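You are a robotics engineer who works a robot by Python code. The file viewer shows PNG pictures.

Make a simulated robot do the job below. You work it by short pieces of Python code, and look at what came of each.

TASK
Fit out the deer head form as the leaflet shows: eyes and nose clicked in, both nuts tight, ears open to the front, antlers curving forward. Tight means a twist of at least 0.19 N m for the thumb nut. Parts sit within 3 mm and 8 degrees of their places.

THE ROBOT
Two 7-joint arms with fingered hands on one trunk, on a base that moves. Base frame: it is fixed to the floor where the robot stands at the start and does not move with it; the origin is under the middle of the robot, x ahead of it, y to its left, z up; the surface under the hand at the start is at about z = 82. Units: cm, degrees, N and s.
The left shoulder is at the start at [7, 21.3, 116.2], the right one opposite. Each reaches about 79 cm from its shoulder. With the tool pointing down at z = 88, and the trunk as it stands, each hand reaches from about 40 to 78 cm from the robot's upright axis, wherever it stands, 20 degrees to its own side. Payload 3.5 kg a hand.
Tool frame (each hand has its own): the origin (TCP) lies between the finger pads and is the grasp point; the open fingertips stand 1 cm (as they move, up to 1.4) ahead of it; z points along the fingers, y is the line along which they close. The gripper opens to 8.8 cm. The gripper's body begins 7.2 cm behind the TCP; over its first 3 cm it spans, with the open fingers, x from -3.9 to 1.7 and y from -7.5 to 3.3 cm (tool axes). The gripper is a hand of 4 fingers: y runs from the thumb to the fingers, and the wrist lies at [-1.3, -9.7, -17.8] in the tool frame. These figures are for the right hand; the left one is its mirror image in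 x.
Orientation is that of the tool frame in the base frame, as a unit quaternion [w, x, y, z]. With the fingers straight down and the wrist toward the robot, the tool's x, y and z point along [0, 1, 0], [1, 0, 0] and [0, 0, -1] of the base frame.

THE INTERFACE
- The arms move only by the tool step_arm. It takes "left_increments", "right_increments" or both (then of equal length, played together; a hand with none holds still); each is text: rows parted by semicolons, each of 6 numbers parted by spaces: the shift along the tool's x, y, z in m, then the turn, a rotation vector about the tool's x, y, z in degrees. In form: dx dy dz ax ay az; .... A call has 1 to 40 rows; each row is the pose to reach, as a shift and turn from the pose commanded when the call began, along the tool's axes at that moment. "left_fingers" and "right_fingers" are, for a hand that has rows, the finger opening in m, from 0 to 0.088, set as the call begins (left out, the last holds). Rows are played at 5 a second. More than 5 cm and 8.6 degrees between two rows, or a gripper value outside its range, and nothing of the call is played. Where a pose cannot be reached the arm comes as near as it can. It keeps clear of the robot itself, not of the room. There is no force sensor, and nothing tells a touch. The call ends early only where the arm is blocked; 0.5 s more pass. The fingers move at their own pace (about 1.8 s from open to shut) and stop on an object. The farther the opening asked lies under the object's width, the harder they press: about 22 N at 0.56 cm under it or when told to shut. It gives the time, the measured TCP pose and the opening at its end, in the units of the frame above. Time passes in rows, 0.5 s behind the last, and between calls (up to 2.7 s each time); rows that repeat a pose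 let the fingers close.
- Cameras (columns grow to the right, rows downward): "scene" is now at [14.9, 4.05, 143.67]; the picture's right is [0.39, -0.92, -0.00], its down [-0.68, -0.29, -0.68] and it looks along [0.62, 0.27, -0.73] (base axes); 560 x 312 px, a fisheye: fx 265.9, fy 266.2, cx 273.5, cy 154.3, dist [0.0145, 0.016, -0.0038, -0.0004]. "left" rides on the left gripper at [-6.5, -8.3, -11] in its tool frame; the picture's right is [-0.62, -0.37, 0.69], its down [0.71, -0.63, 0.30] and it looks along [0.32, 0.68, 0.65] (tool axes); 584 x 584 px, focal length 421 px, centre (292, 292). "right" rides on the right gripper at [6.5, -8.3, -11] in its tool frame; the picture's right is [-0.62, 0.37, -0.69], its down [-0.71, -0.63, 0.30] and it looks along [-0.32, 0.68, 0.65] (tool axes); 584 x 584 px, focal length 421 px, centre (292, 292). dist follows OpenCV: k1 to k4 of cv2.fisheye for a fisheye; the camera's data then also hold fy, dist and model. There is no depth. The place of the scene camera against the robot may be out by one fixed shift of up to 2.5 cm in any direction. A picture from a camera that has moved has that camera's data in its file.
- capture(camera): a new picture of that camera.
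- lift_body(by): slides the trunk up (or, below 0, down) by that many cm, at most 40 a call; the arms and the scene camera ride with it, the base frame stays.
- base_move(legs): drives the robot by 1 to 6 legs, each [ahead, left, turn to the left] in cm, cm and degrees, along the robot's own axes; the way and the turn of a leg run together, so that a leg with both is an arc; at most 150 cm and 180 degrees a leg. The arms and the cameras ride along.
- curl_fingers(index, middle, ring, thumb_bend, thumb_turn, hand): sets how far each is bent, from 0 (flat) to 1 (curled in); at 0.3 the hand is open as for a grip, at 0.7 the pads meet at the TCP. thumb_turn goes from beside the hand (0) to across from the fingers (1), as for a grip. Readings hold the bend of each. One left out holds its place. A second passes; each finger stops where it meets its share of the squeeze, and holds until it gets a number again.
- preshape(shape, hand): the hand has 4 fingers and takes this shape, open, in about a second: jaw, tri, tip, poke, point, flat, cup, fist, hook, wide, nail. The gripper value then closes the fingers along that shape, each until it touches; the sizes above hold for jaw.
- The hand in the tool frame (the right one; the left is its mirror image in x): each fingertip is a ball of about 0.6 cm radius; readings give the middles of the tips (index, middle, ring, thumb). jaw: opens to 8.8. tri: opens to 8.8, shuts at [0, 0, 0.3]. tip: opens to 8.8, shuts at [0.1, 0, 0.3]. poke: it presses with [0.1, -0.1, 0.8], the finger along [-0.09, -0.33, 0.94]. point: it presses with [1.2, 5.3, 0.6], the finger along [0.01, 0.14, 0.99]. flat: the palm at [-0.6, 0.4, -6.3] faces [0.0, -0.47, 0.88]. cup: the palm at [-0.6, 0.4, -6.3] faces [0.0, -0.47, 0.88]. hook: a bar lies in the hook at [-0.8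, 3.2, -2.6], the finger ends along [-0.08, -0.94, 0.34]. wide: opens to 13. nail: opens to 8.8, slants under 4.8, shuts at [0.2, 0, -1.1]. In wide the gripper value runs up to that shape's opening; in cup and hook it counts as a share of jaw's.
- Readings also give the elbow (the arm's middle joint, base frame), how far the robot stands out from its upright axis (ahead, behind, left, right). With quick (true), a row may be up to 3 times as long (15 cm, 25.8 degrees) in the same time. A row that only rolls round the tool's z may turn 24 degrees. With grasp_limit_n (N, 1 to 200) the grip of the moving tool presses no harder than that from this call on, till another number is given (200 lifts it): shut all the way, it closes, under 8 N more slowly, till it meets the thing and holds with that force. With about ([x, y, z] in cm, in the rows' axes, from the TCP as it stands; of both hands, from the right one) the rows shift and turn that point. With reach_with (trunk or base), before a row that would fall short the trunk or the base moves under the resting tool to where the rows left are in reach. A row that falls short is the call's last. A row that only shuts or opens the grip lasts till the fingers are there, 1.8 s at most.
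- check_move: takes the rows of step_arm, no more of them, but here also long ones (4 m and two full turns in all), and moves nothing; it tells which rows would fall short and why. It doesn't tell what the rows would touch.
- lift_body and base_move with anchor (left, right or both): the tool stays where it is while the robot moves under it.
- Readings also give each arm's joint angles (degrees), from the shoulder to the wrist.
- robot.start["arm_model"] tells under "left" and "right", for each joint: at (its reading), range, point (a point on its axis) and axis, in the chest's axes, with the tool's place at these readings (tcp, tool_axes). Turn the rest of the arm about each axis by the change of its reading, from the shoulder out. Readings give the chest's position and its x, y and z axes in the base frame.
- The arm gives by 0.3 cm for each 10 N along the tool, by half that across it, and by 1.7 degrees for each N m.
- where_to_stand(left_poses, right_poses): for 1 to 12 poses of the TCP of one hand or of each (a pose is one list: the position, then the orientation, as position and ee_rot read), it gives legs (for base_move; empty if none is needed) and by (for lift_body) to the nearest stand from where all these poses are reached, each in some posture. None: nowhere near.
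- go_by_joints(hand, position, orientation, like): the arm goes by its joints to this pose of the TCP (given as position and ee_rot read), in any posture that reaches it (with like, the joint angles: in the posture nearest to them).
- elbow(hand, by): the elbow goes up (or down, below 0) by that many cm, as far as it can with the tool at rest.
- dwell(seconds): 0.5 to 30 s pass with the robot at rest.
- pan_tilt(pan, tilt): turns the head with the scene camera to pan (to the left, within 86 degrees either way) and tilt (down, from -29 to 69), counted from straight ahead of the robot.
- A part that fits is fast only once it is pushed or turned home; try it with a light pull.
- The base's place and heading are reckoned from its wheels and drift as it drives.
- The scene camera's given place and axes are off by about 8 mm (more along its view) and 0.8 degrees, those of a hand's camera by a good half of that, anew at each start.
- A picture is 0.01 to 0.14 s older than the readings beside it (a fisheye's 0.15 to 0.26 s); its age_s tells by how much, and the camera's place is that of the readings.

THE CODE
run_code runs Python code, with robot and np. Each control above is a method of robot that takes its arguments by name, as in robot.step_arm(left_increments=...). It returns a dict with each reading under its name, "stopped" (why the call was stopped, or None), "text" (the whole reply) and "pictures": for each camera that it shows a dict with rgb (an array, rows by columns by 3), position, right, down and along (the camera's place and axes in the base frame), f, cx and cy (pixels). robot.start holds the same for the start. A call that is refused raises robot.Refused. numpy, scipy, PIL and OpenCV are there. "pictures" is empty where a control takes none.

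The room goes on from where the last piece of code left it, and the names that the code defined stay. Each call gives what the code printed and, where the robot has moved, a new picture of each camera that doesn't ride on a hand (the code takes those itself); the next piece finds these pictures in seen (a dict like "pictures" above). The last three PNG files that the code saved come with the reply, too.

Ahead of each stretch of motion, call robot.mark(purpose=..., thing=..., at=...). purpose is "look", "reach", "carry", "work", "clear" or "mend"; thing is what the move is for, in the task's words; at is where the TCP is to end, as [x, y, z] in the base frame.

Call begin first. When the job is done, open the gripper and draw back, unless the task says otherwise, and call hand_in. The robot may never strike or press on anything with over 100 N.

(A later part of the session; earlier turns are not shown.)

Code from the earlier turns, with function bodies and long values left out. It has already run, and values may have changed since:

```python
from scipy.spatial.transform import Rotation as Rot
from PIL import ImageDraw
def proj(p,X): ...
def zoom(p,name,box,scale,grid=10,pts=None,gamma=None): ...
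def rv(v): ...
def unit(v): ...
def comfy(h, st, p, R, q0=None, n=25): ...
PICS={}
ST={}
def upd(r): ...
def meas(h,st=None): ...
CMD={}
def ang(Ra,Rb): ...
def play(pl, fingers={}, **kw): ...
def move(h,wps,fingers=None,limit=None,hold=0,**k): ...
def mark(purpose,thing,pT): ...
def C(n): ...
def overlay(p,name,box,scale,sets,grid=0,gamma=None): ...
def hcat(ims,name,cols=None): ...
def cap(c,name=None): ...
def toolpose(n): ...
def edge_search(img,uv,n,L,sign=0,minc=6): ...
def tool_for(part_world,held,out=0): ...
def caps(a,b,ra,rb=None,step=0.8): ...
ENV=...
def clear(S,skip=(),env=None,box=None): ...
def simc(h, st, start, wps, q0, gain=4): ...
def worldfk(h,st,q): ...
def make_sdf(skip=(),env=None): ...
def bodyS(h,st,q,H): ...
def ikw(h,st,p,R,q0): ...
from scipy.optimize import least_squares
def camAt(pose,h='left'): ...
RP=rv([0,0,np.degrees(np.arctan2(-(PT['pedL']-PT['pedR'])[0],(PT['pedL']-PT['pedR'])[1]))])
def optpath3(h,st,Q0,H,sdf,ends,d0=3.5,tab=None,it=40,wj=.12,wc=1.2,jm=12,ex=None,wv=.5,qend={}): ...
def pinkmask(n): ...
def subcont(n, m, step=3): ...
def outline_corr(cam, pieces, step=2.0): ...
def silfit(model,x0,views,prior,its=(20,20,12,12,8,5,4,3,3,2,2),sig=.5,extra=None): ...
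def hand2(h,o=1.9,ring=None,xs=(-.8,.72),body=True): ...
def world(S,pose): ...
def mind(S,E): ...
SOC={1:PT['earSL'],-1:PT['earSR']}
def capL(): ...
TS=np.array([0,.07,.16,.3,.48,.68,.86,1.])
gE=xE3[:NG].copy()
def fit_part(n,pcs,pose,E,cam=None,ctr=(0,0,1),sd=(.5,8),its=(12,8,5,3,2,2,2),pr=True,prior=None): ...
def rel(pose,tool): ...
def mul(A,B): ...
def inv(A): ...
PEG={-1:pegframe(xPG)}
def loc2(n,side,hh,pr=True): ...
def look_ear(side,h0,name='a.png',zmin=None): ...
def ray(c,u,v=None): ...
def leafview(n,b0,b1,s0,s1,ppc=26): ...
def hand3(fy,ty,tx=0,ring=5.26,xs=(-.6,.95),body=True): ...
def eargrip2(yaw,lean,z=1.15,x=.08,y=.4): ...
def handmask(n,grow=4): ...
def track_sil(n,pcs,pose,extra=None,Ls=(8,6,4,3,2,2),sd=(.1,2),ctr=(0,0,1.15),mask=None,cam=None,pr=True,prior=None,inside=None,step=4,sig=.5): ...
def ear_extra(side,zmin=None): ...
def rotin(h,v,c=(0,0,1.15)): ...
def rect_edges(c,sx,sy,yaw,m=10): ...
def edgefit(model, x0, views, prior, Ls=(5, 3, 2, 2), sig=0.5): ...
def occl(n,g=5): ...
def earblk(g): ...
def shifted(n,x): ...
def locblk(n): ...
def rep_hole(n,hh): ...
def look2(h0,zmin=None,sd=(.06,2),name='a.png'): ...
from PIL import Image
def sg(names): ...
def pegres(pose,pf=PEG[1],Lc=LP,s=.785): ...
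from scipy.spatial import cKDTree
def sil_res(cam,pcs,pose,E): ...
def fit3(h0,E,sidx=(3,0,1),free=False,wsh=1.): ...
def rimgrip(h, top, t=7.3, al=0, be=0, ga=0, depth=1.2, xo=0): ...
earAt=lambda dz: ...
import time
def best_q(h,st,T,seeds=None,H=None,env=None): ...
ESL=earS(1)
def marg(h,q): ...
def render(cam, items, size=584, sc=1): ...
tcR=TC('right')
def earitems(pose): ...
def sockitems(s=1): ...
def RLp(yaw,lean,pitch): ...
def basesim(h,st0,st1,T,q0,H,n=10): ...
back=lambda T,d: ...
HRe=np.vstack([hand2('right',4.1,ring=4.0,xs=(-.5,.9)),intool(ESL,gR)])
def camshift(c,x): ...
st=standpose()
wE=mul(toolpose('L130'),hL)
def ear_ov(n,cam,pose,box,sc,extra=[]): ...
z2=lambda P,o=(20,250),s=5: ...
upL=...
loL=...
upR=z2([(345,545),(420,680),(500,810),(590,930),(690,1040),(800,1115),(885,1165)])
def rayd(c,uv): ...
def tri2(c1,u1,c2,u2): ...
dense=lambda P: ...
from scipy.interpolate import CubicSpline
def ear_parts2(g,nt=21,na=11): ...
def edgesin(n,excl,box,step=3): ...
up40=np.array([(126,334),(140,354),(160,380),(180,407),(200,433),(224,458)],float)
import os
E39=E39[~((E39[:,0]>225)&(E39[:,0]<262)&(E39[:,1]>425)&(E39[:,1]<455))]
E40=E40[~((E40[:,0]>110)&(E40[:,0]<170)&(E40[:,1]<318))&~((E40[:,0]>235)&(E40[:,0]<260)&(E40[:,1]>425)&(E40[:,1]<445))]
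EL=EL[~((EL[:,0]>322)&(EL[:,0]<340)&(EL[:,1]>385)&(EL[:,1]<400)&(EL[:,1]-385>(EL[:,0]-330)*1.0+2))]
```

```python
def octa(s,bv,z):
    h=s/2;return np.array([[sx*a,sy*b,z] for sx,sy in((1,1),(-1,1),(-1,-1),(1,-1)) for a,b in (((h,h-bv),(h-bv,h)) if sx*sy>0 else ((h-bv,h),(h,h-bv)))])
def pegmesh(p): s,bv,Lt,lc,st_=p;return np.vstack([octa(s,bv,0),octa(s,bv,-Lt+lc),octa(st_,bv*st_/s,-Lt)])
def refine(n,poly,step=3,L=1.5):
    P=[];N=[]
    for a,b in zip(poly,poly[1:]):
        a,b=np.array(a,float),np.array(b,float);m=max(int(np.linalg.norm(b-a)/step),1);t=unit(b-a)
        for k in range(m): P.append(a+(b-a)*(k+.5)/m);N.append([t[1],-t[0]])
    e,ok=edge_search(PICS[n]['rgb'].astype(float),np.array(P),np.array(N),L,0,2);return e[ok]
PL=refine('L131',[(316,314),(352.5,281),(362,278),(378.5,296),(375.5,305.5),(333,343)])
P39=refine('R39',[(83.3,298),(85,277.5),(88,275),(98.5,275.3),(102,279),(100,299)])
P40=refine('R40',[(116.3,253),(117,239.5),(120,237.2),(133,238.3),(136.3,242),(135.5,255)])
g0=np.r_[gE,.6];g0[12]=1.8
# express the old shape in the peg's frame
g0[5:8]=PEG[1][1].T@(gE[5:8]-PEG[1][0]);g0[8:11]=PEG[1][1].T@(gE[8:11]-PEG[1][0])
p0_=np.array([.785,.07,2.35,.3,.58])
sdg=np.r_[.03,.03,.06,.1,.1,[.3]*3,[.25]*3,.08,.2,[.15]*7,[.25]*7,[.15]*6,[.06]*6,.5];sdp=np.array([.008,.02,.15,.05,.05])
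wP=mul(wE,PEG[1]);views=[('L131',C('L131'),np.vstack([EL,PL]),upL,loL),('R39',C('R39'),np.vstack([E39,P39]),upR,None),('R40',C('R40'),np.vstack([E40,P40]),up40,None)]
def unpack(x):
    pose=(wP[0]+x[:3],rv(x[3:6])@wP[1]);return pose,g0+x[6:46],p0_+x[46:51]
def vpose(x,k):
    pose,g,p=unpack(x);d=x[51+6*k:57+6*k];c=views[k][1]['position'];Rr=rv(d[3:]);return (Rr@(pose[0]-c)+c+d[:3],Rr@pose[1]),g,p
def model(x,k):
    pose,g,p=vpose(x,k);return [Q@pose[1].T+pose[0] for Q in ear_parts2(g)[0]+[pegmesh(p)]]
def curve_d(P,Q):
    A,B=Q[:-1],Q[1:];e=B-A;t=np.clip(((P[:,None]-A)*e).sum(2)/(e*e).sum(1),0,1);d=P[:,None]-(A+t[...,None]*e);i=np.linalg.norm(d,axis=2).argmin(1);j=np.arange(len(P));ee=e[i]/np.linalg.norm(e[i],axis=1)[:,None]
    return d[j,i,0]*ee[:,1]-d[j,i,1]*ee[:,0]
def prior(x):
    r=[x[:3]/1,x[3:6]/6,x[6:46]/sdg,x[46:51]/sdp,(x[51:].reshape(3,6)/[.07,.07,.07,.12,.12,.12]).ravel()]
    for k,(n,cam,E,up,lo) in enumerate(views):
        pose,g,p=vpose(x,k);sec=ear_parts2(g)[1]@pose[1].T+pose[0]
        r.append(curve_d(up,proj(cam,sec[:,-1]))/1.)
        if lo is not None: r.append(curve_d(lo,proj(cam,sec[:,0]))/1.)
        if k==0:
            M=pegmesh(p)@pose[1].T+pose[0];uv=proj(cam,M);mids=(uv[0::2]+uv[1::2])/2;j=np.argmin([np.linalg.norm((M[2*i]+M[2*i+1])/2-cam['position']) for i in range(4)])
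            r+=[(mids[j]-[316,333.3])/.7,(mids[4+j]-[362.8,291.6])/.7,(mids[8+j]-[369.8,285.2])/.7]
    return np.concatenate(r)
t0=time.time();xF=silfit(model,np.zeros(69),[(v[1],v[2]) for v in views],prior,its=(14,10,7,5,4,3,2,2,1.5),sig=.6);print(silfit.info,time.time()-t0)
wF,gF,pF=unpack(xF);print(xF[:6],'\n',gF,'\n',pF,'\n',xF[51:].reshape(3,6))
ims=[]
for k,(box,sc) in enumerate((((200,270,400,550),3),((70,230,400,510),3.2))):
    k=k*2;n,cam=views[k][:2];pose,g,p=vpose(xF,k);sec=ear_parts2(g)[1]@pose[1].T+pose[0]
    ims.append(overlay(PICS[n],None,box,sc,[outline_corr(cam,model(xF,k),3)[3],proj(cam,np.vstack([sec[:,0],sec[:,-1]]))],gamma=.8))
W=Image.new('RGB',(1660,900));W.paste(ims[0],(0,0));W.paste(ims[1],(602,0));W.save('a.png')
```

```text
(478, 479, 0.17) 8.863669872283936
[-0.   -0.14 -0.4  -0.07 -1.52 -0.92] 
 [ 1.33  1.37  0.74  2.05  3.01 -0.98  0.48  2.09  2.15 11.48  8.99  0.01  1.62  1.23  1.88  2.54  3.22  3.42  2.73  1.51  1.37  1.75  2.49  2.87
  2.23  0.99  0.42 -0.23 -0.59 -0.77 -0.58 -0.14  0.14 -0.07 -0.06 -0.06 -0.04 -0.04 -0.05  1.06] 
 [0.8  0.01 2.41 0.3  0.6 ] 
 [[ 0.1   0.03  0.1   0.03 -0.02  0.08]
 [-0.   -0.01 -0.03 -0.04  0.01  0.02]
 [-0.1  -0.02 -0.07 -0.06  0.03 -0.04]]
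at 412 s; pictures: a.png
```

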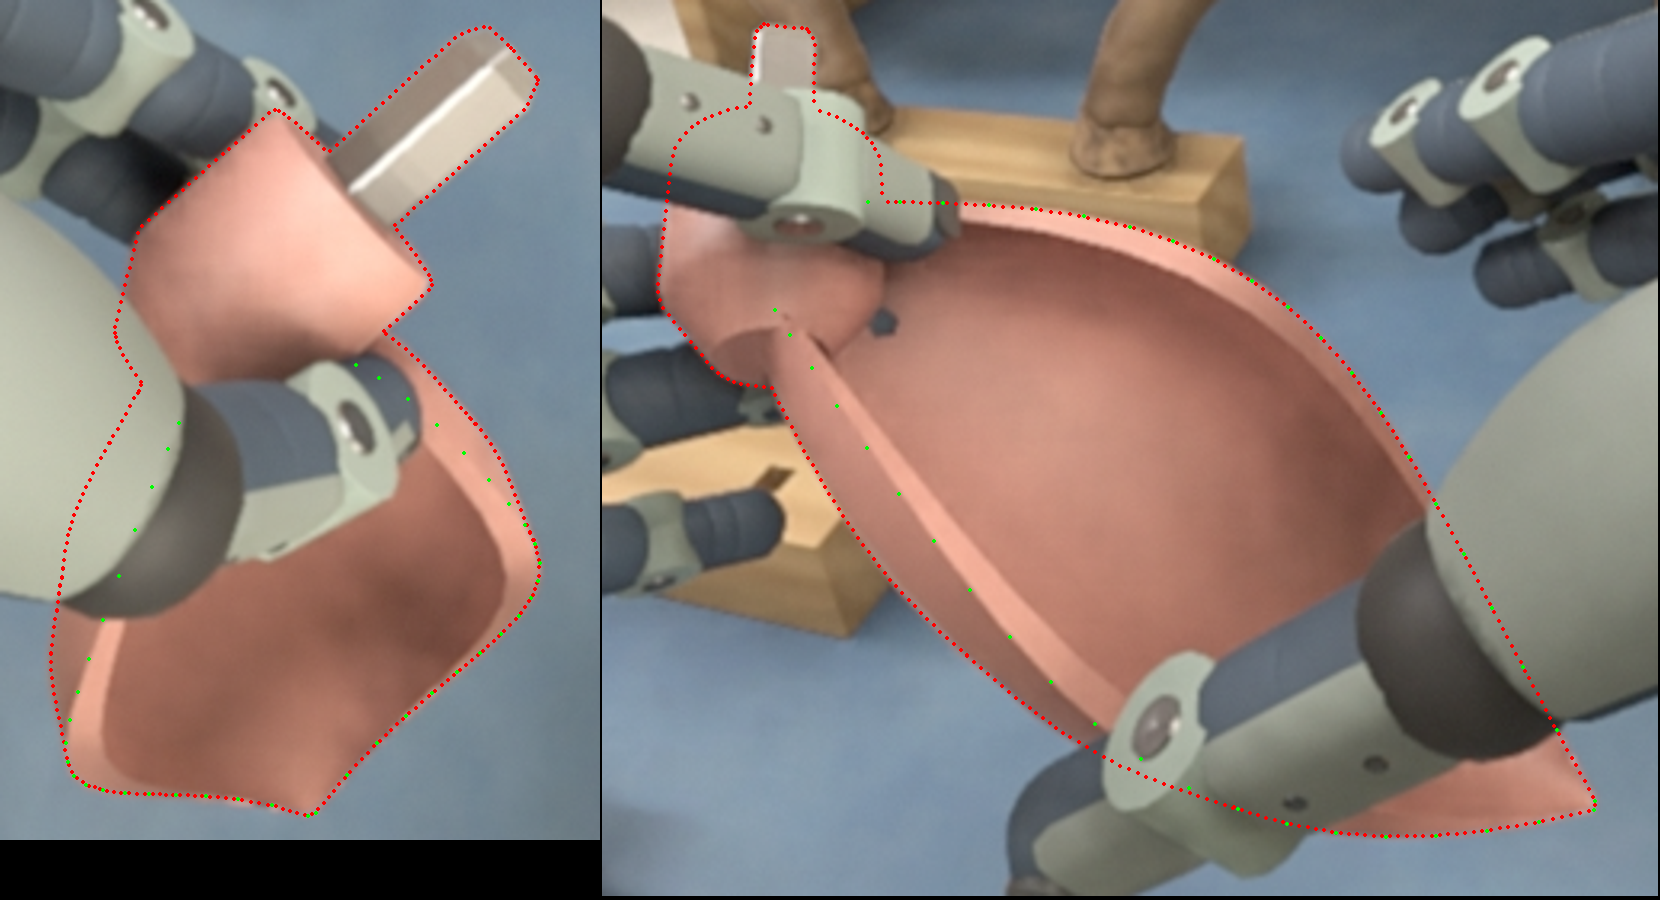

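```python
PC2,secF=ear_parts2(gF);PC2=PC2+[pegmesh(pF)]
rimLo,rimUp=secF[:,0],secF[:,-1];uE=unit(gF[8:11]-gF[5:8]);gE_old=gE.copy();gE=np.r_[gF[:39]]
hL2=rel(vpose(xF,0)[0],toolpose('L131'));print('left fingertips in ear frame\n',((np.array(ST['left_fingertips'])-hL2[0])@hL2[1]).round(2))
fine=ear_parts2(gF,60,41)[1].reshape(-1,3);print('to the outer shell',[round(float(np.linalg.norm(fine-x,axis=1).min()),2) for x in (np.array(ST['left_fingertips'])-hL2[0])@hL2[1]])
eR=rel(vpose(xF,2)[0],toolpose('R40'))
for k in range(6,17): print(k,(eR[1]@rimLo[k]+eR[0]).round(2),(eR[1]@rimUp[k]+eR[0]).round(2),(eR[1]@secF[k,5]+eR[0]).round(2),'t %.2f'%(((rimLo[k]+rimUp[k])/2-gF[5:8])@uE))
gR=rimgrip('right',-1,t=5.6,al=5,be=0,depth=.6,xo=-.5);d=mul(eR,gR);print(d[0],np.degrees(Rot.from_matrix(d[1]).as_rotvec()))
```

```text
left fingertips in ear frame
 [[ 1.75  0.81  0.23]
 [ 1.29  1.27  1.83]
 [ 5.14  0.03  2.94]
 [-1.15  1.22  1.51]]
to the outer shell [1.85, 0.55, 4.13, 0.37]
6 [2.06 2.61 2.86] [ 1.98 -2.82  2.51] [ 1.46 -0.27  5.41] t 2.97
7 [1.46 2.88 2.71] [ 1.37 -3.05  2.33] [ 0.84 -0.25  5.32] t 3.60
8 [0.82 3.1  2.59] [ 0.73 -3.23  2.18] [ 0.2  -0.23  5.17] t 4.25
9 [0.15 3.27 2.49] [ 0.06 -3.37  2.07] [-0.44 -0.22  4.96] t 4.92
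10 [-0.53  3.36  2.42] [-0.63 -3.44  1.98] [-1.09 -0.2   4.68] t 5.62
11 [-1.25  3.37  2.36] [-1.34 -3.44  1.92] [-1.75 -0.17  4.35] t 6.33
12 [-1.98  3.3   2.31] [-2.08 -3.35  1.88] [-2.42 -0.15  3.98] t 7.05
13 [-2.74  3.14  2.27] [-2.83 -3.18  1.87] [-3.1  -0.11  3.6 ] t 7.80
14 [-3.51  2.9   2.24] [-3.59 -2.92  1.86] [-3.79 -0.08  3.23] t 8.55
15 [-4.29  2.61  2.19] [-4.37 -2.59  1.85] [-4.51 -0.05  2.91] t 9.32
16 [-5.09  2.26  2.13] [-5.15 -2.19  1.84] [-5.26 -0.01  2.65] t 10.11
[-0.08 -0.09  2.81] [ 3.69 -0.98 -0.84]
at 412 s; pictures: none, as the robot has not moved
```

```python
cr=CMD['right'];tg=mul(cr,d)
mark('mend','ear',tg[0])
move('right',[tg],v=1.0);cap('right','R41');n=capL()
fitR=lambda n,pose,E,**k:fit_part(n,PC2,pose,E,cam=tcR,**k)
eR1=mul(inv(d),eR)
o=outline_corr(tcR,[Q@eR1[1].T+eR1[0] for Q in PC2],4)[3]
A=zoom(PICS[n],None,(150,280,450,584),2.5,0,gamma=.8);B=overlay(PICS['R41'],None,(60,200,460,520),2.5,[o],gamma=.8)
W=Image.new('RGB',(1755,800));W.paste(A,(0,0));W.paste(B,(755,0));W.save('a.png')
```

```text
right at [52.1  -5.62 95.49] err [-0.16  0.01  0.05] rot err [ 0.06 -0.09 -0.03] open 8.69 q [83.8, 34.2, 53.6, 111.2, -25.7, 61.2, -30.6]
at 414 s; pictures: scene, a.png
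```

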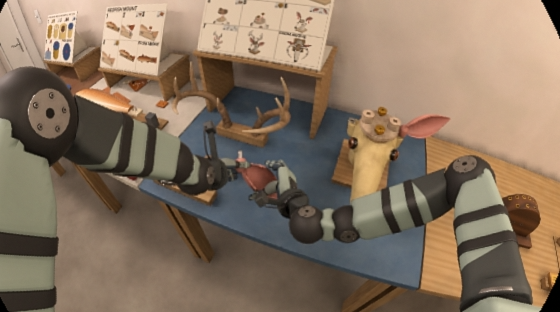

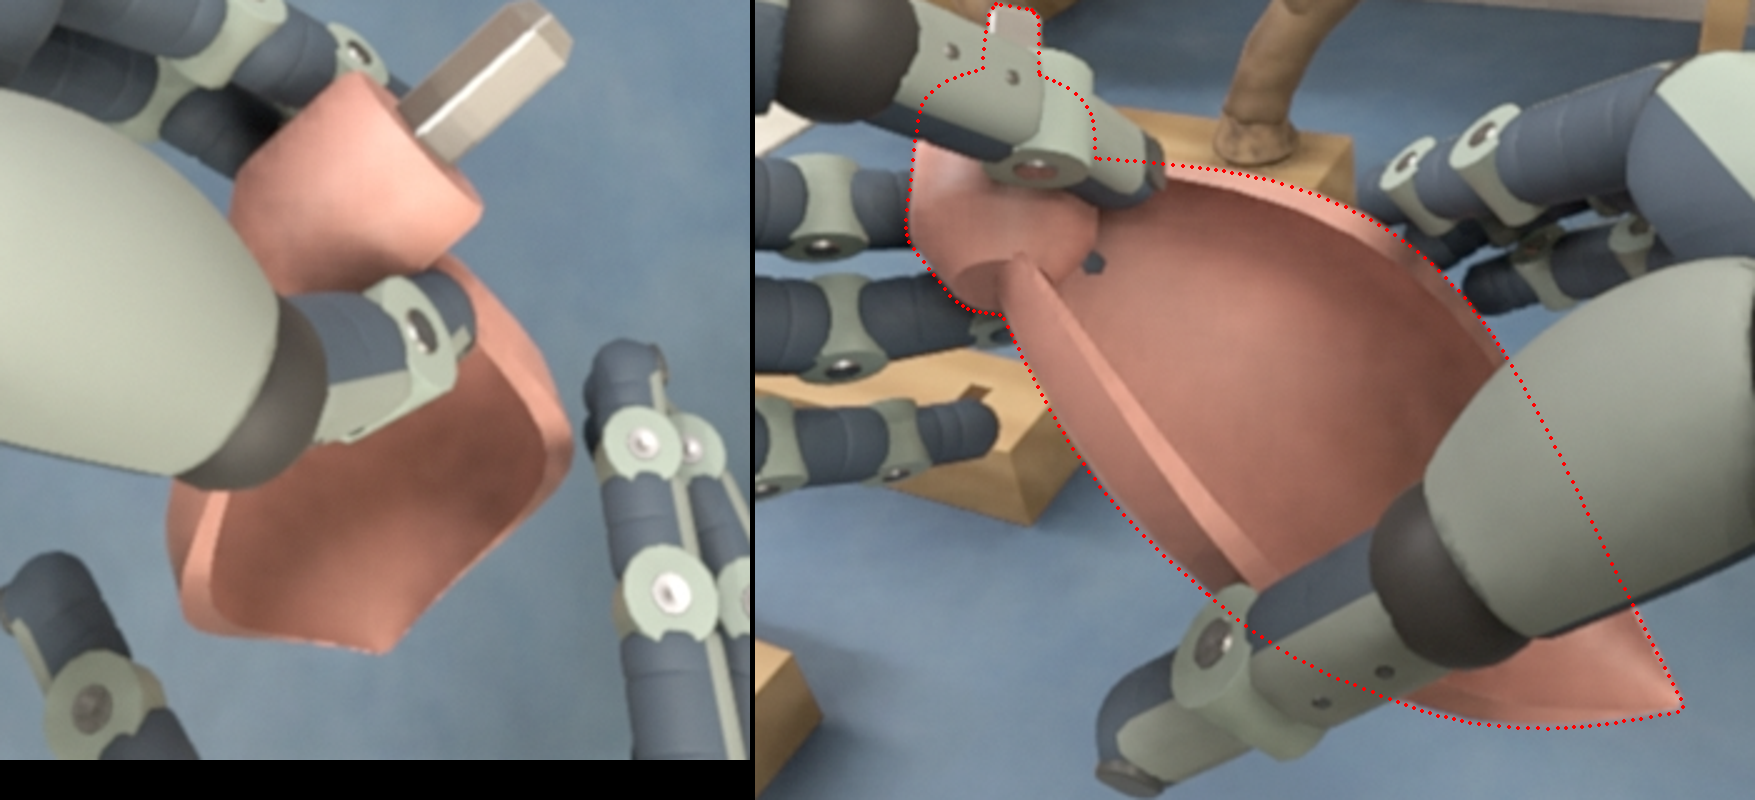

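```python
r=play({'right':[CMD['right']]*2},{'right':5.4},grasp_limit_n=10)
cap('right','R42');n=capL();print(ST['right_opening'],ST['right_fingertips'],ST['left_fingertips'])
A=zoom(PICS[n],None,(150,280,450,584),2.5,0,gamma=.8);B=overlay(PICS['R42'],None,(60,200,460,520),2.5,[o],gamma=.8)
W=Image.new('RGB',(1755,800));W.paste(A,(0,0));W.paste(B,(755,0));W.save('a.png')
```

```text
right at [52.1  -5.61 95.48] err [-0.16  0.02  0.04] rot err [-0.05 -0.22  0.07] open 6.29 q [83.8, 34.2, 53.5, 111.1, -25.7, 61.2, -30.6]
6.29 [[0.52, 3.61, 0.43], [-0.87, 3.78, 0.28], [-2.34, 3.57, -0.07], [0.02, -3.61, 0.32]] [[-0.6, 1.98, 0.65], [1.02, 1.33, 0.55], [2.35, 5.26, -0.05], [0.36, -0.99, 0.04]]
at 415 s; pictures: scene, a.png
```

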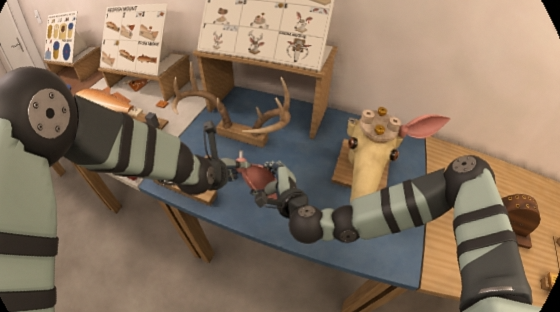

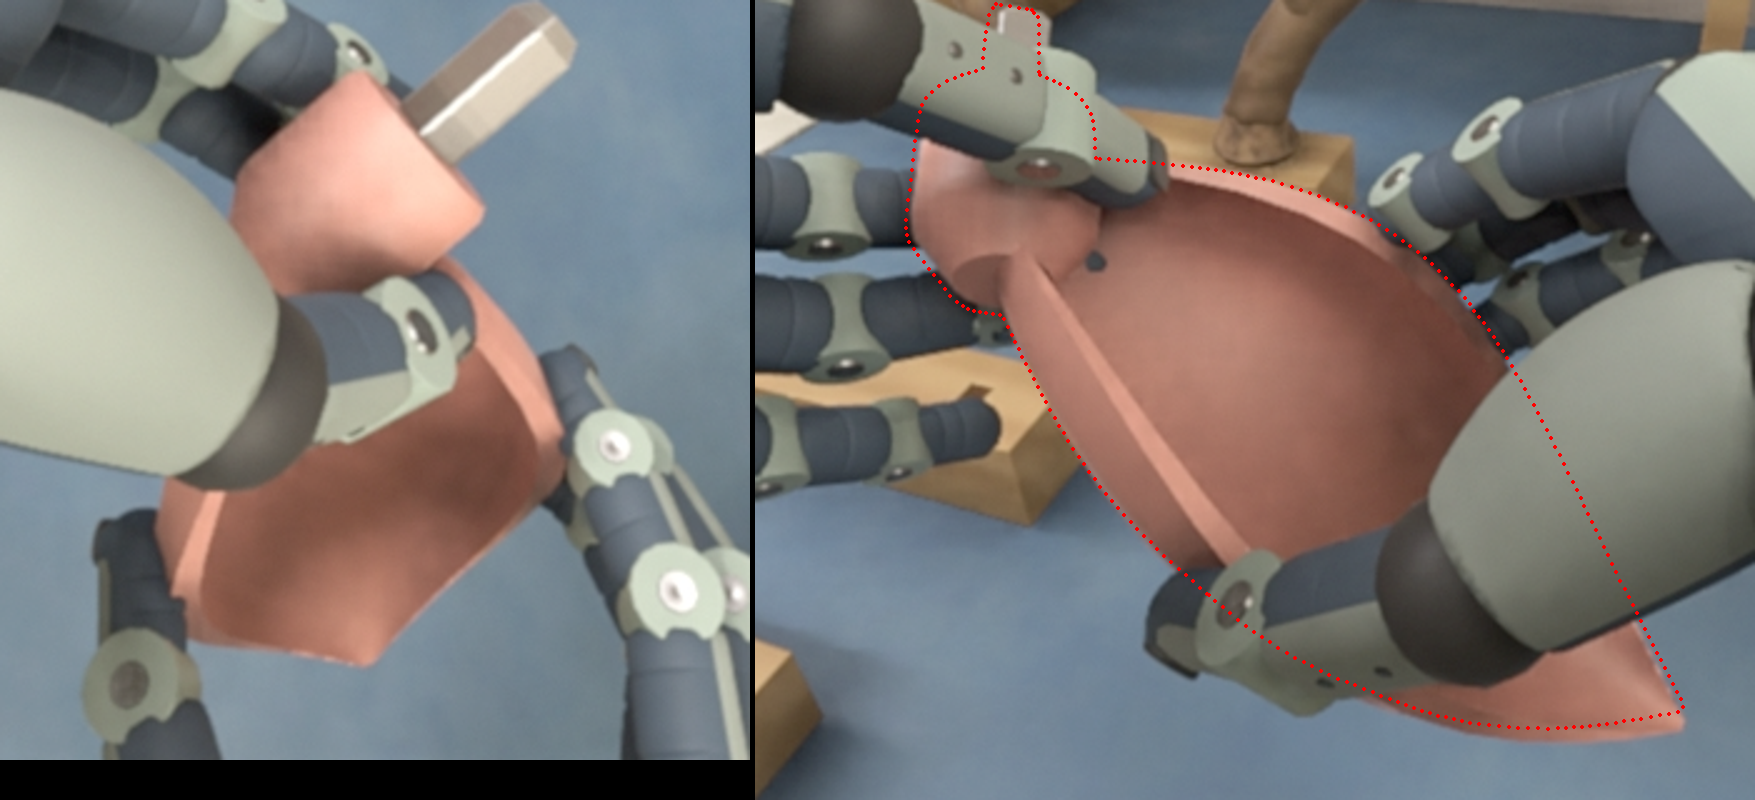

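```python
r=play({'right':[CMD['right']]},{'right':5.4},grasp_limit_n=17);print(ST['right_opening'],ST['right_fingertips'])
TRn=rel(meas('right'),meas('left'));print('open left vs right hand',mind(world(HRe[:len(HRe)-len(ESL)],TRn),hand3(3.6,3.6,.6,5.26)))
upd(robot.curl_fingers(index=.42,middle=.42,thumb_bend=.42,hand='left'))
cap('right','R43');n=capL();print(ST['right_opening'],ST['right_fingertips'],ST['left_fingertips'])
A=zoom(PICS[n],None,(150,250,450,584),2.4,0,gamma=.8);B=overlay(PICS['R43'],None,(60,200,460,520),2.5,[o],gamma=.8)
W=Image.new('RGB',(1725,800));W.paste(A,(0,0));W.paste(B,(725,0));W.save('a.png')
```

```text
right at [52.1  -5.58 95.49] err [-0.16  0.05  0.05] rot err [ 0.02 -0.05  0.09] open 6.09 q [83.8, 34.2, 53.6, 111.1, -25.7, 61.2, -30.6]
6.09 [[0.47, 3.6, 0.47], [-0.93, 3.72, 0.26], [-2.32, 3.4, 0.06], [0.0, -3.5, 0.32]]
open left vs right hand 3.7182587323542973
5.99 [[0.47, 3.6, 0.47], [-0.93, 3.72, 0.26], [-2.32, 3.4, 0.06], [0.0, -3.5, 0.32]] [[-0.5, 3.71, 0.28], [0.96, 3.55, 0.45], [2.35, 5.26, -0.05], [0.84, -3.72, 0.23]]
at 417 s; pictures: scene, a.png
```

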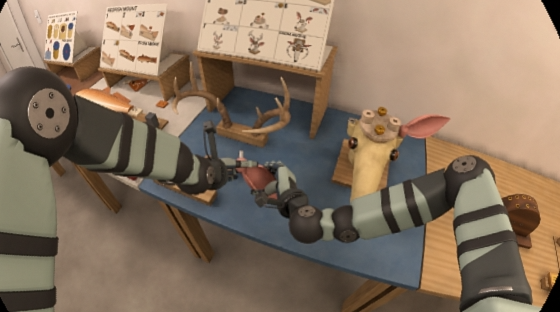

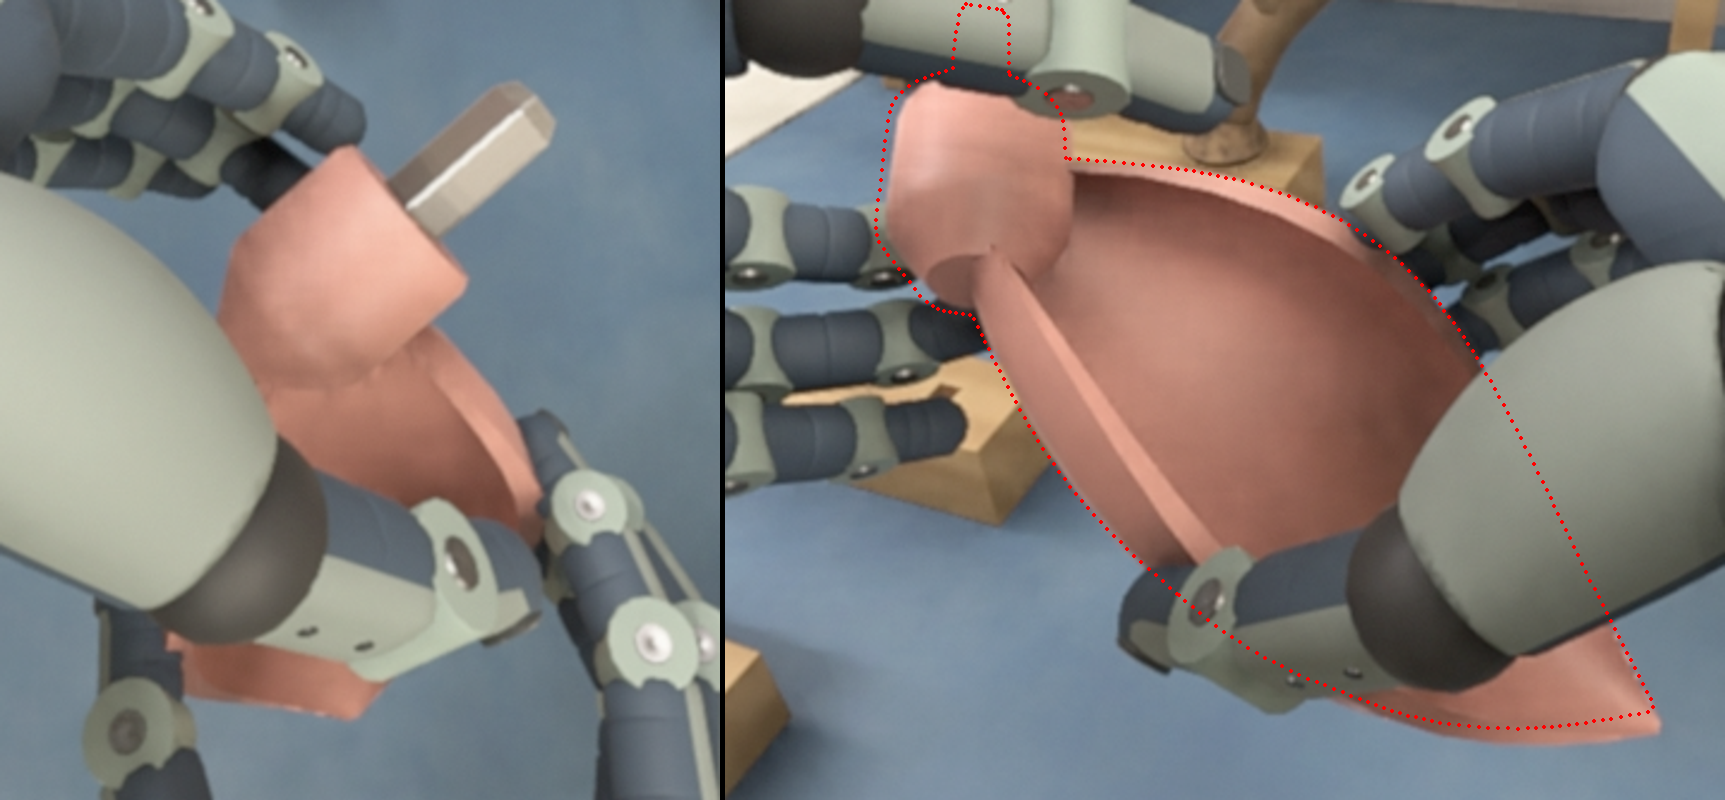

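```python
def handS(n,h):
    s=PICS[n]['st'];f=np.array(s[h+'_fingertips']);sx=1 if h=='left' else -1
    S=hand3((f[0,1]+f[1,1])/2,-f[3,1],f[3,0]*sx,f[2,1],(f[0,0]*sx,f[1,0]*sx),body=False)
    S=np.vstack([S,caps([-.6,-2.6,-8.2],[.2,-5,-11],1.7,2.2),caps([-1.,1,-7],[-1.,-2,-8.5],1.0,1.4)]);S[:,0]*=sx
    return S
def hidden(cam,X,S,mg=.15):
    if not len(S): return np.zeros(len(X),bool)
    o=cam['position'];D=X-o;L=np.linalg.norm(D,axis=1);D=D/L[:,None];V=S[:,:3]-o;t=D@V.T;d2=(V*V).sum(1)[None]-t*t
    return ((d2<(S[:,3]+mg)**2)&(t>0)&(t<L[:,None]+.3)).any(1)
def fitE(vs,pose,pcs=None,Ls=(10,7,5,3,2,1.5),sd=(.5,8),camsd=(.08,.15),pr=True,pegw=.5):
    # vs: (picture, camera, occluding spheres, free camera?)
    pcs=pcs or PC2;V=np.vstack(pcs);npeg=len(V)-len(pcs[-1]);x=np.zeros(6+6*len(vs));ctr=pose[0]+pose[1]@[0,2,2]
    def P(x,k=None):
        Rr=rv(x[3:6]);p,R=Rr@(pose[0]-ctr)+ctr+x[:3],Rr@pose[1]
        if k is not None and vs[k][3]: d=x[6+6*k:12+6*k];c=vs[k][1]['position'];Rr=rv(d[3:]);p,R=Rr@(p-c)+c+d[:3],Rr@R
        return p,R
    for L in Ls:
        obs=[]
        for k,(n,cam,S,fr) in enumerate(vs):
            p,R=P(x,k);I,J,s,uv,nn=outline_corr(cam,[Q@R.T+p for Q in pcs],3.);X=V[I]*(1-s)+V[J]*s
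            ok=(uv.min(1)>4)&(uv.max(1)<579)&~hidden(cam,X@R.T+p,S);X,uv,nn,I=X[ok],uv[ok],nn[ok],I[ok]
            e,ok=edge_search(PICS[n]['rgb'].astype(float),uv,nn,L,0,2.5);obs.append((X[ok],e[ok],nn[ok],np.where(I[ok]>=npeg,.6*pegw,.6)))
        def res(x):
            r=[]
            for k,(X,e,nn,w) in enumerate(obs): p,R=P(x,k);r.append(((proj(vs[k][1],X@R.T+p)-e)*nn).sum(1)/w)
            return np.r_[np.concatenate(r),x[:3]/sd[0],x[3:6]/sd[1],(x[6:].reshape(-1,6)/np.repeat(camsd,3)).ravel()]
        s_=least_squares(res,x,loss='cauchy',f_scale=max(L*.8,1.3),x_scale=np.tile([.1,.1,.1,1,1,1],len(vs)+1));x=s_.x
    N=sum(len(o[0]) for o in obs)
    if pr: print([len(o[0]) for o in obs],'med %.2f'%(np.median(np.abs(s_.fun[:N]))*.6),'d',x[:6].round(2),'sd',np.sqrt(np.diag(np.linalg.pinv(s_.jac.T@s_.jac)))[:6].round(2),'cam',x[6:].round(2) if any(v[3] for v in vs) else '')
    fitE.e=[o[1] for o in obs];fitE.poses=[P(x,k) for k in range(len(vs))];return P(x)
def ovE(n,cam,pose,box,sc,e=None,pcs=None):
    return overlay(PICS[n],None,box,sc,[outline_corr(cam,[Q@pose[1].T+pose[0] for Q in pcs or PC2],4)[3]]+([e] if e is not None else []),gamma=.8)
def side(ims,name):
    W=Image.new('RGB',(sum(i.width+4 for i in ims),max(i.height for i in ims)));x=0
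    for i in ims: W.paste(i,(x,0));x+=i.width+4
    if W.width>1980: W=W.resize((1980,int(W.height*1980/W.width)),Image.LANCZOS)
    W.save(name)
nL=n;LinR=rel(toolpose(nL),toolpose('R43'));Sall=np.vstack([handS('R43','right'),world(handS(nL,'left'),LinR)]);camL=camAt(LinR,'left')
eR2=fitE([('R43',tcR,Sall,False),(nL,camL,Sall,True)],eR1);print(eR2)
side([ovE(nL,camL,fitE.poses[1],(150,250,450,584),2.4,fitE.e[1]),ovE('R43',tcR,eR2,(60,200,460,520),2.5,fitE.e[0])],'a.png')
eR2b=fitE([('R43',tcR,Sall,False)],eR2);print('peg tip',eR2[0]-2.4*eR2[1][:,2],eR2b[0]-2.4*eR2b[1][:,2])
```

```text
[193, 189] med 0.23 d [-0.23 -0.05  0.1   3.89 -0.71  2.16] sd [0.01 0.01 0.02 0.16 0.1  0.09] cam [ 0.    0.    0.    0.    0.    0.    0.36 -0.01 -0.01 -3.17 -0.13  0.25]
(array([5.61, 1.44, 2.77]), array([[-0.42, -0.79, -0.45],
       [-0.07,  0.52, -0.85],
       [ 0.91, -0.33, -0.27]]))
[195] med 0.24 d [-0.   -0.01 -0.    0.14  0.09 -0.03] sd [0.01 0.01 0.02 0.16 0.14 0.12] cam 
peg tip [6.69 3.48 3.42] [6.69 3.46 3.42]
at 417 s; pictures: a.png
```

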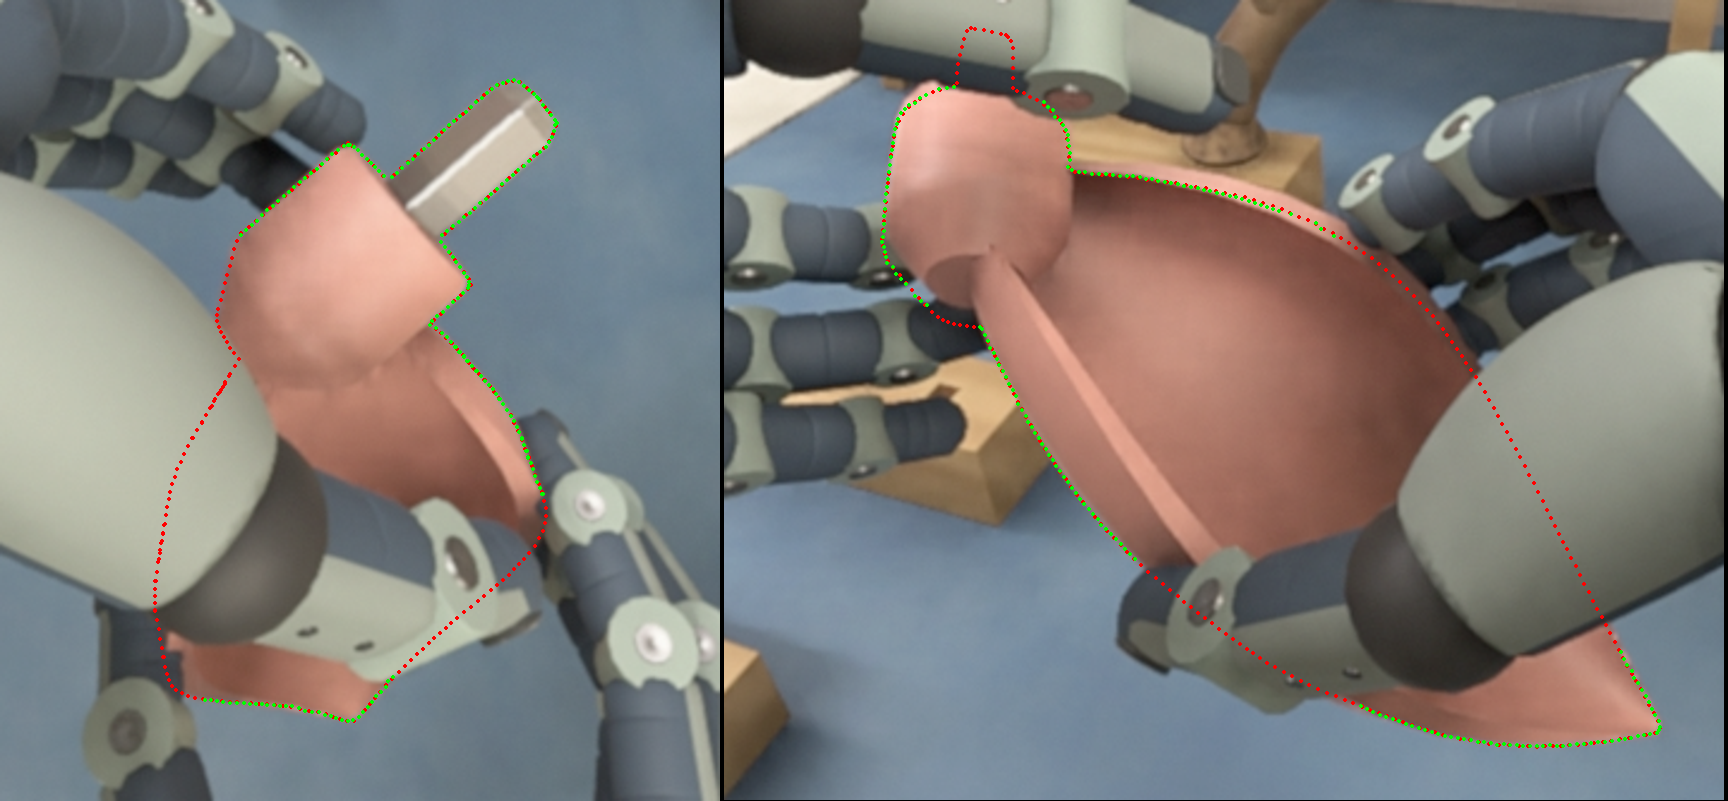

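```python
def fitE(vs,pose,pcs=None,Ls=(12,9,6,4,3,2,1.5,1.2),sd=(.5,8),camsd=(.08,.15),pr=True,pegw=.5,zmin=None):
    pcs=pcs or PC2;V=np.vstack(pcs);npeg=len(V)-len(pcs[-1]);x=np.zeros(6+6*len(vs));ctr=pose[0]+pose[1]@[0,2,2]
    def P(x,k=None):
        Rr=rv(x[3:6]);p,R=Rr@(pose[0]-ctr)+ctr+x[:3],Rr@pose[1]
        if k is not None and vs[k][3]: d=x[6+6*k:12+6*k];c=vs[k][1]['position'];Rr=rv(d[3:]);p,R=Rr@(p-c)+c+d[:3],Rr@R
        return p,R
    A=[PICS[v[0]]['rgb'].astype(float) for v in vs];K=[np.clip(600*(a[...,0]-2*a[...,1]+a[...,2]+.6*(a[...,0]-a[...,1]))/(a.sum(2)+40),10,70) for a in A]
    for L in Ls:
        obs=[]
        for k,(n,cam,S,fr) in enumerate(vs):
            p,R=P(x,k);I,J,s,uv,nn=outline_corr(cam,[Q@R.T+p for Q in pcs],3.);X=V[I]*(1-s)+V[J]*s
            ok=(uv.min(1)>4)&(uv.max(1)<579)&~hidden(cam,X@R.T+p,S)
            if zmin is not None: ok&=X[:,2]>zmin
            X,uv,nn,pg=X[ok],uv[ok],nn[ok],I[ok]>=npeg
            e,ok=edge_search(A[k],uv,nn,L,0,2.5)
            if L>2.5:
                e2,ok2=edge_search(K[k],uv,nn,L,-1,2.5);e=np.where(pg[:,None],e,e2);ok=np.where(pg,ok&(L<7),ok2)
            obs.append((X[ok],e[ok],nn[ok],np.where(pg[ok],.6*pegw,.6)))
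        c=max(L*.8,1.3)
        def raw(x): return np.concatenate([((proj(vs[k][1],X@P(x,k)[1].T+P(x,k)[0])-e)*nn).sum(1)/w for k,(X,e,nn,w) in enumerate(obs)])
        def res(x):
            r=raw(x);return np.r_[np.sign(r)*c*np.sqrt(np.log1p((r/c)**2)),x[:3]/sd[0],x[3:6]/sd[1],(x[6:].reshape(-1,6)/np.repeat(camsd,3)).ravel()]
        s_=least_squares(res,x,x_scale=np.tile([.1,.1,.1,1,1,1],len(vs)+1),max_nfev=15);x=s_.x
    if pr: print([len(o[0]) for o in obs],'med %.2f'%(np.median(np.abs(raw(x)))*.6),'d',x[:6].round(2),'sd',np.sqrt(np.diag(np.linalg.pinv(s_.jac.T@s_.jac)))[:6].round(2),'cam',x[6:].round(2) if any(v[3] for v in vs) else '')
    fitE.e=[o[1] for o in obs];fitE.poses=[P(x,k) for k in range(len(vs))];return P(x)
eR2=fitE([('R43',tcR,Sall,False),(nL,camL,Sall,True)],eR1);print(eR2)
side([ovE(nL,camL,fitE.poses[1],(150,250,450,584),2.4,fitE.e[1]),ovE('R43',tcR,eR2,(60,200,460,520),2.5,fitE.e[0])],'a.png')
eR2b=fitE([('R43',tcR,Sall,False)],eR2);print('peg tip',eR2[0]-2.4*eR2[1][:,2],eR2b[0]-2.4*eR2b[1][:,2],ang(eR2[1],eR2b[1]))
```

```text
[200, 188] med 0.13 d [-0.05  0.06 -0.04  0.18 -1.18  2.52] sd [0.   0.01 0.01 0.11 0.08 0.07] cam [ 0.    0.   -0.   -0.    0.   -0.    0.1   0.13 -0.03  0.03  0.04 -0.11]
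(array([5.77, 1.64, 2.61]), array([[-0.43, -0.79, -0.44],
       [-0.01,  0.5 , -0.87],
       [ 0.9 , -0.37, -0.22]]))
[201] med 0.13 d [-0.    0.01  0.01 -0.22 -0.06 -0.04] sd [0.   0.01 0.02 0.14 0.12 0.1 ] cam 
peg tip [6.84 3.73 3.13] [6.83 3.74 3.13] 0.23506629826702327
at 417 s; pictures: a.png
```

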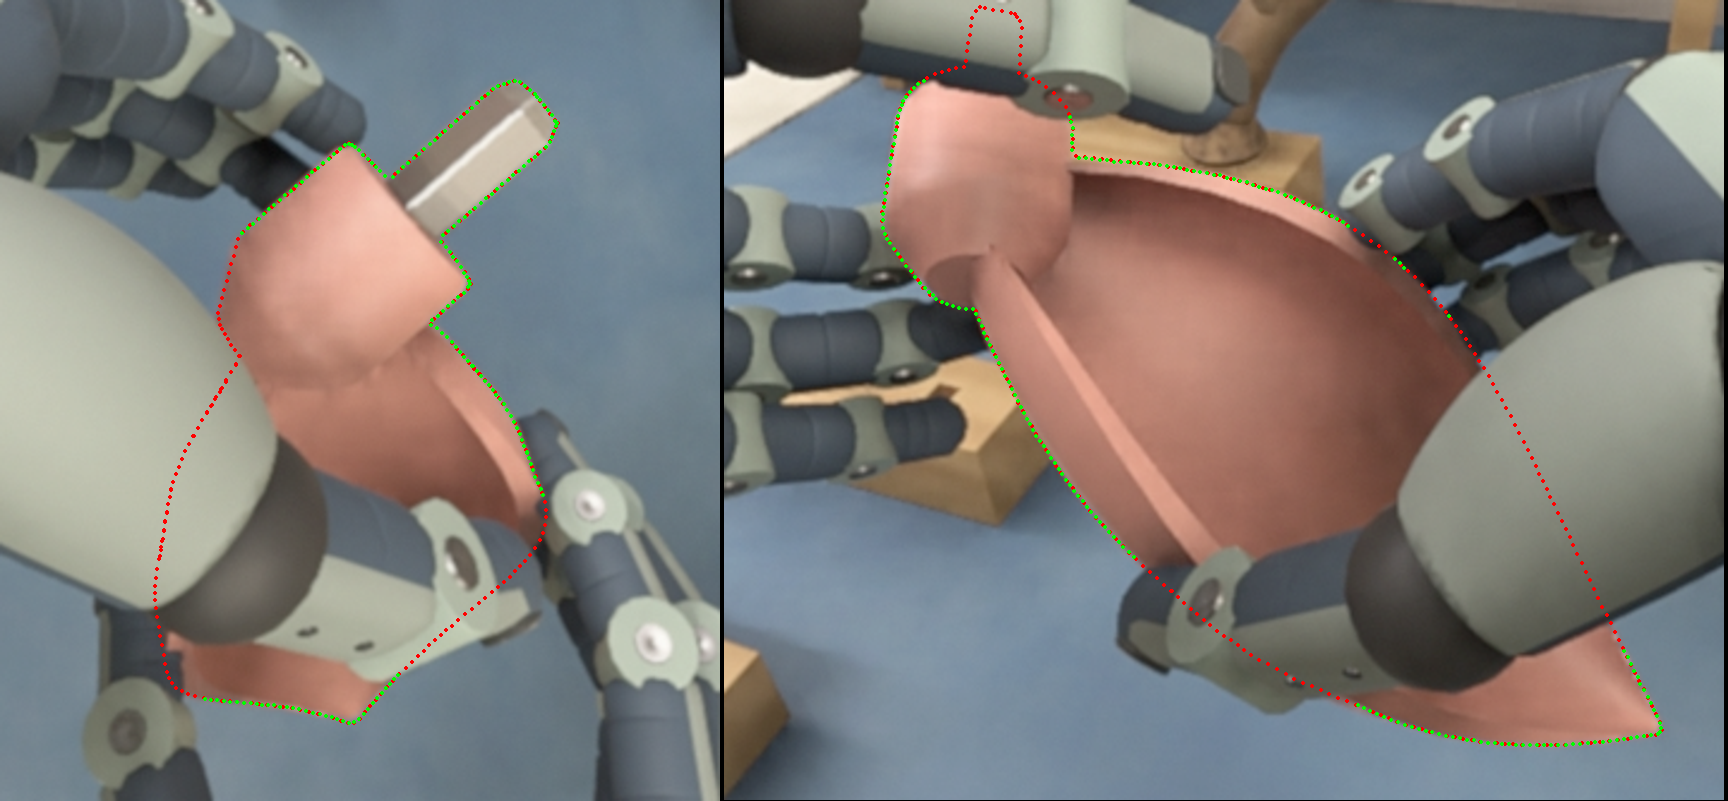

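```python
EP2=np.vstack([ear_parts2(gF,30,15)[1].reshape(-1,3)]);keep=[];tr=cKDTree(EP2);used=np.zeros(len(EP2),bool)
for i in range(len(EP2)):
    if not used[i]: keep.append(i);used[tr.query_ball_point(EP2[i],.9)]=True
ES2=np.vstack([np.c_[EP2[keep],np.full(len(keep),.45)],[[0,0,.7,1.4],[0,0,1.7,1.4]],caps([0,0,-.4],[0,0,-2.1],.5,.5)])
HRh=hand2('right',3.55,ring=3.4,xs=(-.47,.93));HRe=np.vstack([HRh,world(ES2,eR2)])
HLo=hand3(3.63,3.72,.84,5.26,xs=(-.5,.96))
qL=np.array(ST['left_joint angles']);qR=np.array(ST['right_joint angles']);cl_=CMD['left'];cr=CMD['right']
Tins=lambda dz,e=None:tool_for((SOC[1],RP),e or eR2,out=dz)
for dz in (0,3,6):
    r=comfy('right',st,*Tins(dz),q0=[124,12,2,74,19,-4,-129],n=12);cl=clear(bodyS('right',st,r[1],HRh)[0]);k=sorted(cl,key=cl.get)[:3];print(dz,Tins(dz)[0].round(1),round(r[0]),r[1].round(),[(x,round(cl[x],1)) for x in k])
qpre=r[1];SRf=bodyS('right',st,qpre,HRe)[0]
res=[]
for P in ((44,6,106),(46,10,108),(42,2,108),(42,10,104),(48,12,112)):
  for yaw in (0,20,40,60,80):
    for lean in (30,50,70,90):
      for pit in (-45,-20,0,20):
        Tk=(np.array(P,float),RLp(yaw,lean,pit));cam=camAt(Tk);
        if (SOC[1]-cam['position'])@cam['along']<5: continue
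        uv=proj(cam,SOC[1])
        if not(60<uv[0]<530 and 50<uv[1]<530) or hidden(cam,np.array([SOC[1],SOC[1]+[0,0,5]]),np.vstack([world(handS(nL,'left'),Tk),SRf[:len(HRh)],ENV['antR']]),.4).any(): continue
        r=comfy('left',st,*Tk,q0=qL,n=4)
        if r and r[0]>12: res.append((ang(Tk[1],cl_[1]),r[0],P,yaw,lean,pit,uv.round(),r[1].round()))
for r in sorted(res,key=lambda r:r[0])[:14]: print('%.0f %.0f'%r[:2],*r[2:])
```

```text
0 [ 78.4 -17.8 104. ] 23 [ 112.    0.   17.   56.   36.   -8. -134.] [('form', np.float64(4.1)), ('legR', np.float64(5.1)), ('top', np.float64(5.4))]
3 [ 78.4 -17.8 107. ] 23 [ 116.   -0.   17.   57.   37.  -11. -134.] [('shelf', np.float64(4.2)), ('legR', np.float64(5.1)), ('form', np.float64(5.7))]
6 [ 78.4 -17.8 110. ] 22 [ 119.   -1.   16.   58.   37.  -14. -135.] [('shelf', np.float64(3.7)), ('legR', np.float64(5.1)), ('leaf0', np.float64(5.5))]
25 23 (44, 6, 106) 60 90 -45 [523. 507.] [127.  26.   9. 121. -32.  33.  63.]
25 13 (42, 2, 108) 60 90 -45 [504. 460.] [133.  22.   9. 131. -33.  41.  65.]
31 35 (44, 6, 106) 40 90 -45 [526. 366.] [123.  38.  16. 109. -30.   2.  51.]
31 44 (46, 10, 108) 40 90 -45 [512. 401.] [122.  40.  19. 100. -27.  -7.  54.]
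31 24 (42, 2, 108) 40 90 -45 [504. 329.] [130.  31.   8. 120. -36.  10.  52.]
31 45 (48, 12, 112) 40 90 -45 [479. 420.] [125.  39.  22.  93. -23. -13.  59.]
39 14 (42, 2, 108) 60 90 -20 [523. 496.] [114.  29.  14. 130. -65.  52.   7.]
46 32 (44, 6, 106) 40 90 -20 [500. 394.] [114.  35.  12. 108. -52.  14.  23.]
46 36 (46, 10, 108) 40 90 -20 [503. 434.] [116.  37.  13. 100. -48.   7.  31.]
46 24 (42, 2, 108) 40 90 -20 [466. 366.] [119.  36.  12. 120. -51.  20.  17.]
46 42 (48, 12, 112) 40 90 -20 [482. 466.] [120.  37.  16.  95. -42.   3.  37.]
47 50 (44, 6, 106) 20 90 -45 [513. 236.] [115.  37.  21.  91. -34. -27.  49.]
47 49 (46, 10, 108) 20 90 -45 [504. 272.] [112.  37.  25.  78. -35. -36.  54.]
47 40 (42, 2, 108) 20 90 -45 [487. 205.] [123.  38.  19. 104. -30. -20.  46.]
at 417 s; pictures: none, as the robot has not moved
```

```python
Tpark=(np.array([44,7,109.]),RLp(36,92,-45));print(proj(camAt(Tpark),SOC[1]))
wL=[back(cl_,4.5),(back(cl_,8)[0]+[0,1.5,1],cl_[1]),Tpark]
earW=world(ES2,mul(meas('right'),eR2));SRnow=bodyS('right',st,qR,HRh)[0]
oL=simc('left',st,cl_,wL,qL)
for q,e in oL: S,p,R=bodyS('left',st,q,HLo);cl=clear(S);k=min(cl,key=cl.get);print(p.round(1),k,round(cl[k],1),'ear',round(mind(S,earW),1),'right',round(mind(S,SRnow),1),q.round())
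env2=dict(ENV);env2['left']=bodyS('left',st,oL[-1][0],HLo)[0]
sdf=make_sdf(env=env2);n_=12
way=[cr,(np.array([56,-13,104.]),None),(np.array([66,-16,112.]),None),Tins(6)]
Q0=np.array([qR+(qpre-qR)*f for f in np.linspace(0,1,n_)])
for k,f in enumerate(np.linspace(0,1,n_)):
    p,R=worldfk('right',st,Q0[k]);pp=np.array([np.interp(f,[0,.35,.7,1],[w[0][j] for w in way]) for j in range(3)]);Q0[k]=ikw('right',st,pp,R,Q0[k])
t0=time.time();Q=optpath3('right',st,Q0,HRe,sdf,{0:(*cr,3,3),n_-1:(*Tins(6),3,3)},d0=4,qend={0:qR},it=30);print(time.time()-t0)
for q in Q: S,p,R=bodyS('right',st,q,HRe);cl=clear(S,env=env2);k=min(cl,key=cl.get);print(p.round(1),R[:,2].round(1),k,round(cl[k],1),q.round())
```

```text
[491.06 353.78]
[51.9 -0.8 99.1] antR 7.9 ear 1.0 right 4.6 [126.  -5.  21. 102.   4.  16. 103.]
[ 49.7   0.8 100.4] antR 9.1 ear 2.5 right 6.4 [129.  -0.  19. 108.   2.  17. 100.]
[ 47.8   2.6 101.9] antR 10.6 ear 4.8 right 8.8 [133.   3.  17. 111.  -1.  16.  96.]
[ 46.7   3.9 103.2] antR 11.7 ear 6.6 right 10.3 [135.   8.  14. 114.  -6.  16.  90.]
[ 46.    4.6 104.4] antR 12.1 ear 7.5 right 10.8 [134.  14.  11. 114. -13.  15.  81.]
[ 45.5   5.2 105.5] antR 12.4 ear 8.3 right 11.5 [134.  19.   9. 113. -21.  12.  73.]
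[ 45.    5.8 106.7] antR 12.8 ear 8.8 right 12.3 [132.  24.   8. 112. -28.   8.  66.]
[ 44.5   6.4 107.8] antR 13.3 ear 9.4 right 13.2 [131.  28.   7. 109. -34.   3.  61.]
[ 44.1   6.8 108.7] antR 13.8 ear 9.9 right 14.0 [129.  31.   7. 107. -38.  -1.  58.]
[ 44.   7. 109.] antR 13.9 ear 10.1 right 14.4 [128.  32.   7. 106. -40.  -3.  57.]
9.038064241409302
[52.2 -5.8 95.3] [ 0.1  0.8 -0.6] antR 4.6 [ 84.  35.  54. 111. -25.  61. -30.]
[54.7 -7.2 96. ] [ 0.1  0.7 -0.7] antR 4.2 [ 93.  36.  47. 110. -18.  54. -36.]
[57.2 -8.7 96.9] [ 0.2  0.6 -0.8] antR 4.0 [102.  36.  41. 109. -12.  47. -42.]
[ 59.7 -10.2  97.9] [ 0.2  0.4 -0.9] antR 3.9 [110.  35.  35. 107.  -7.  40. -48.]
[ 62.2 -11.5  99.1] [ 0.3  0.3 -0.9] antR 3.5 [117.  31.  30. 104.  -2.  32. -55.]
[ 64.7 -12.6 100.5] [ 0.4  0.1 -0.9] antR 3.5 [122.  27.  26. 100.   1.  25. -62.]
[ 67.2 -13.3 102. ] [ 0.5 -0.  -0.9] antR 3.9 [126.  20.  21.  95.   5.  17. -69.]
[ 69.6 -13.9 103.6] [ 0.6 -0.1 -0.8] antR 4.3 [128.  14.  17.  89.   7.   9. -77.]
[ 72.  -14.5 105.3] [ 0.7 -0.2 -0.7] antR 5.1 [128.   7.  12.  82.   9.   1. -85.]
[ 74.2 -15.1 107. ] [ 0.8 -0.3 -0.5] form 5.1 [127.   0.   7.  75.  11.  -7. -94.]
[ 76.3 -15.9 108.7] [ 0.9 -0.3 -0.4] form 3.4 [ 125.   -6.    0.   68.   13.  -14. -103.]
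[ 78.4 -17.1 110.3] [ 0.9 -0.3 -0.2] top 2.9 [ 121.  -11.   -8.   61.   15.  -22. -113.]
at 417 s; pictures: none, as the robot has not moved
```

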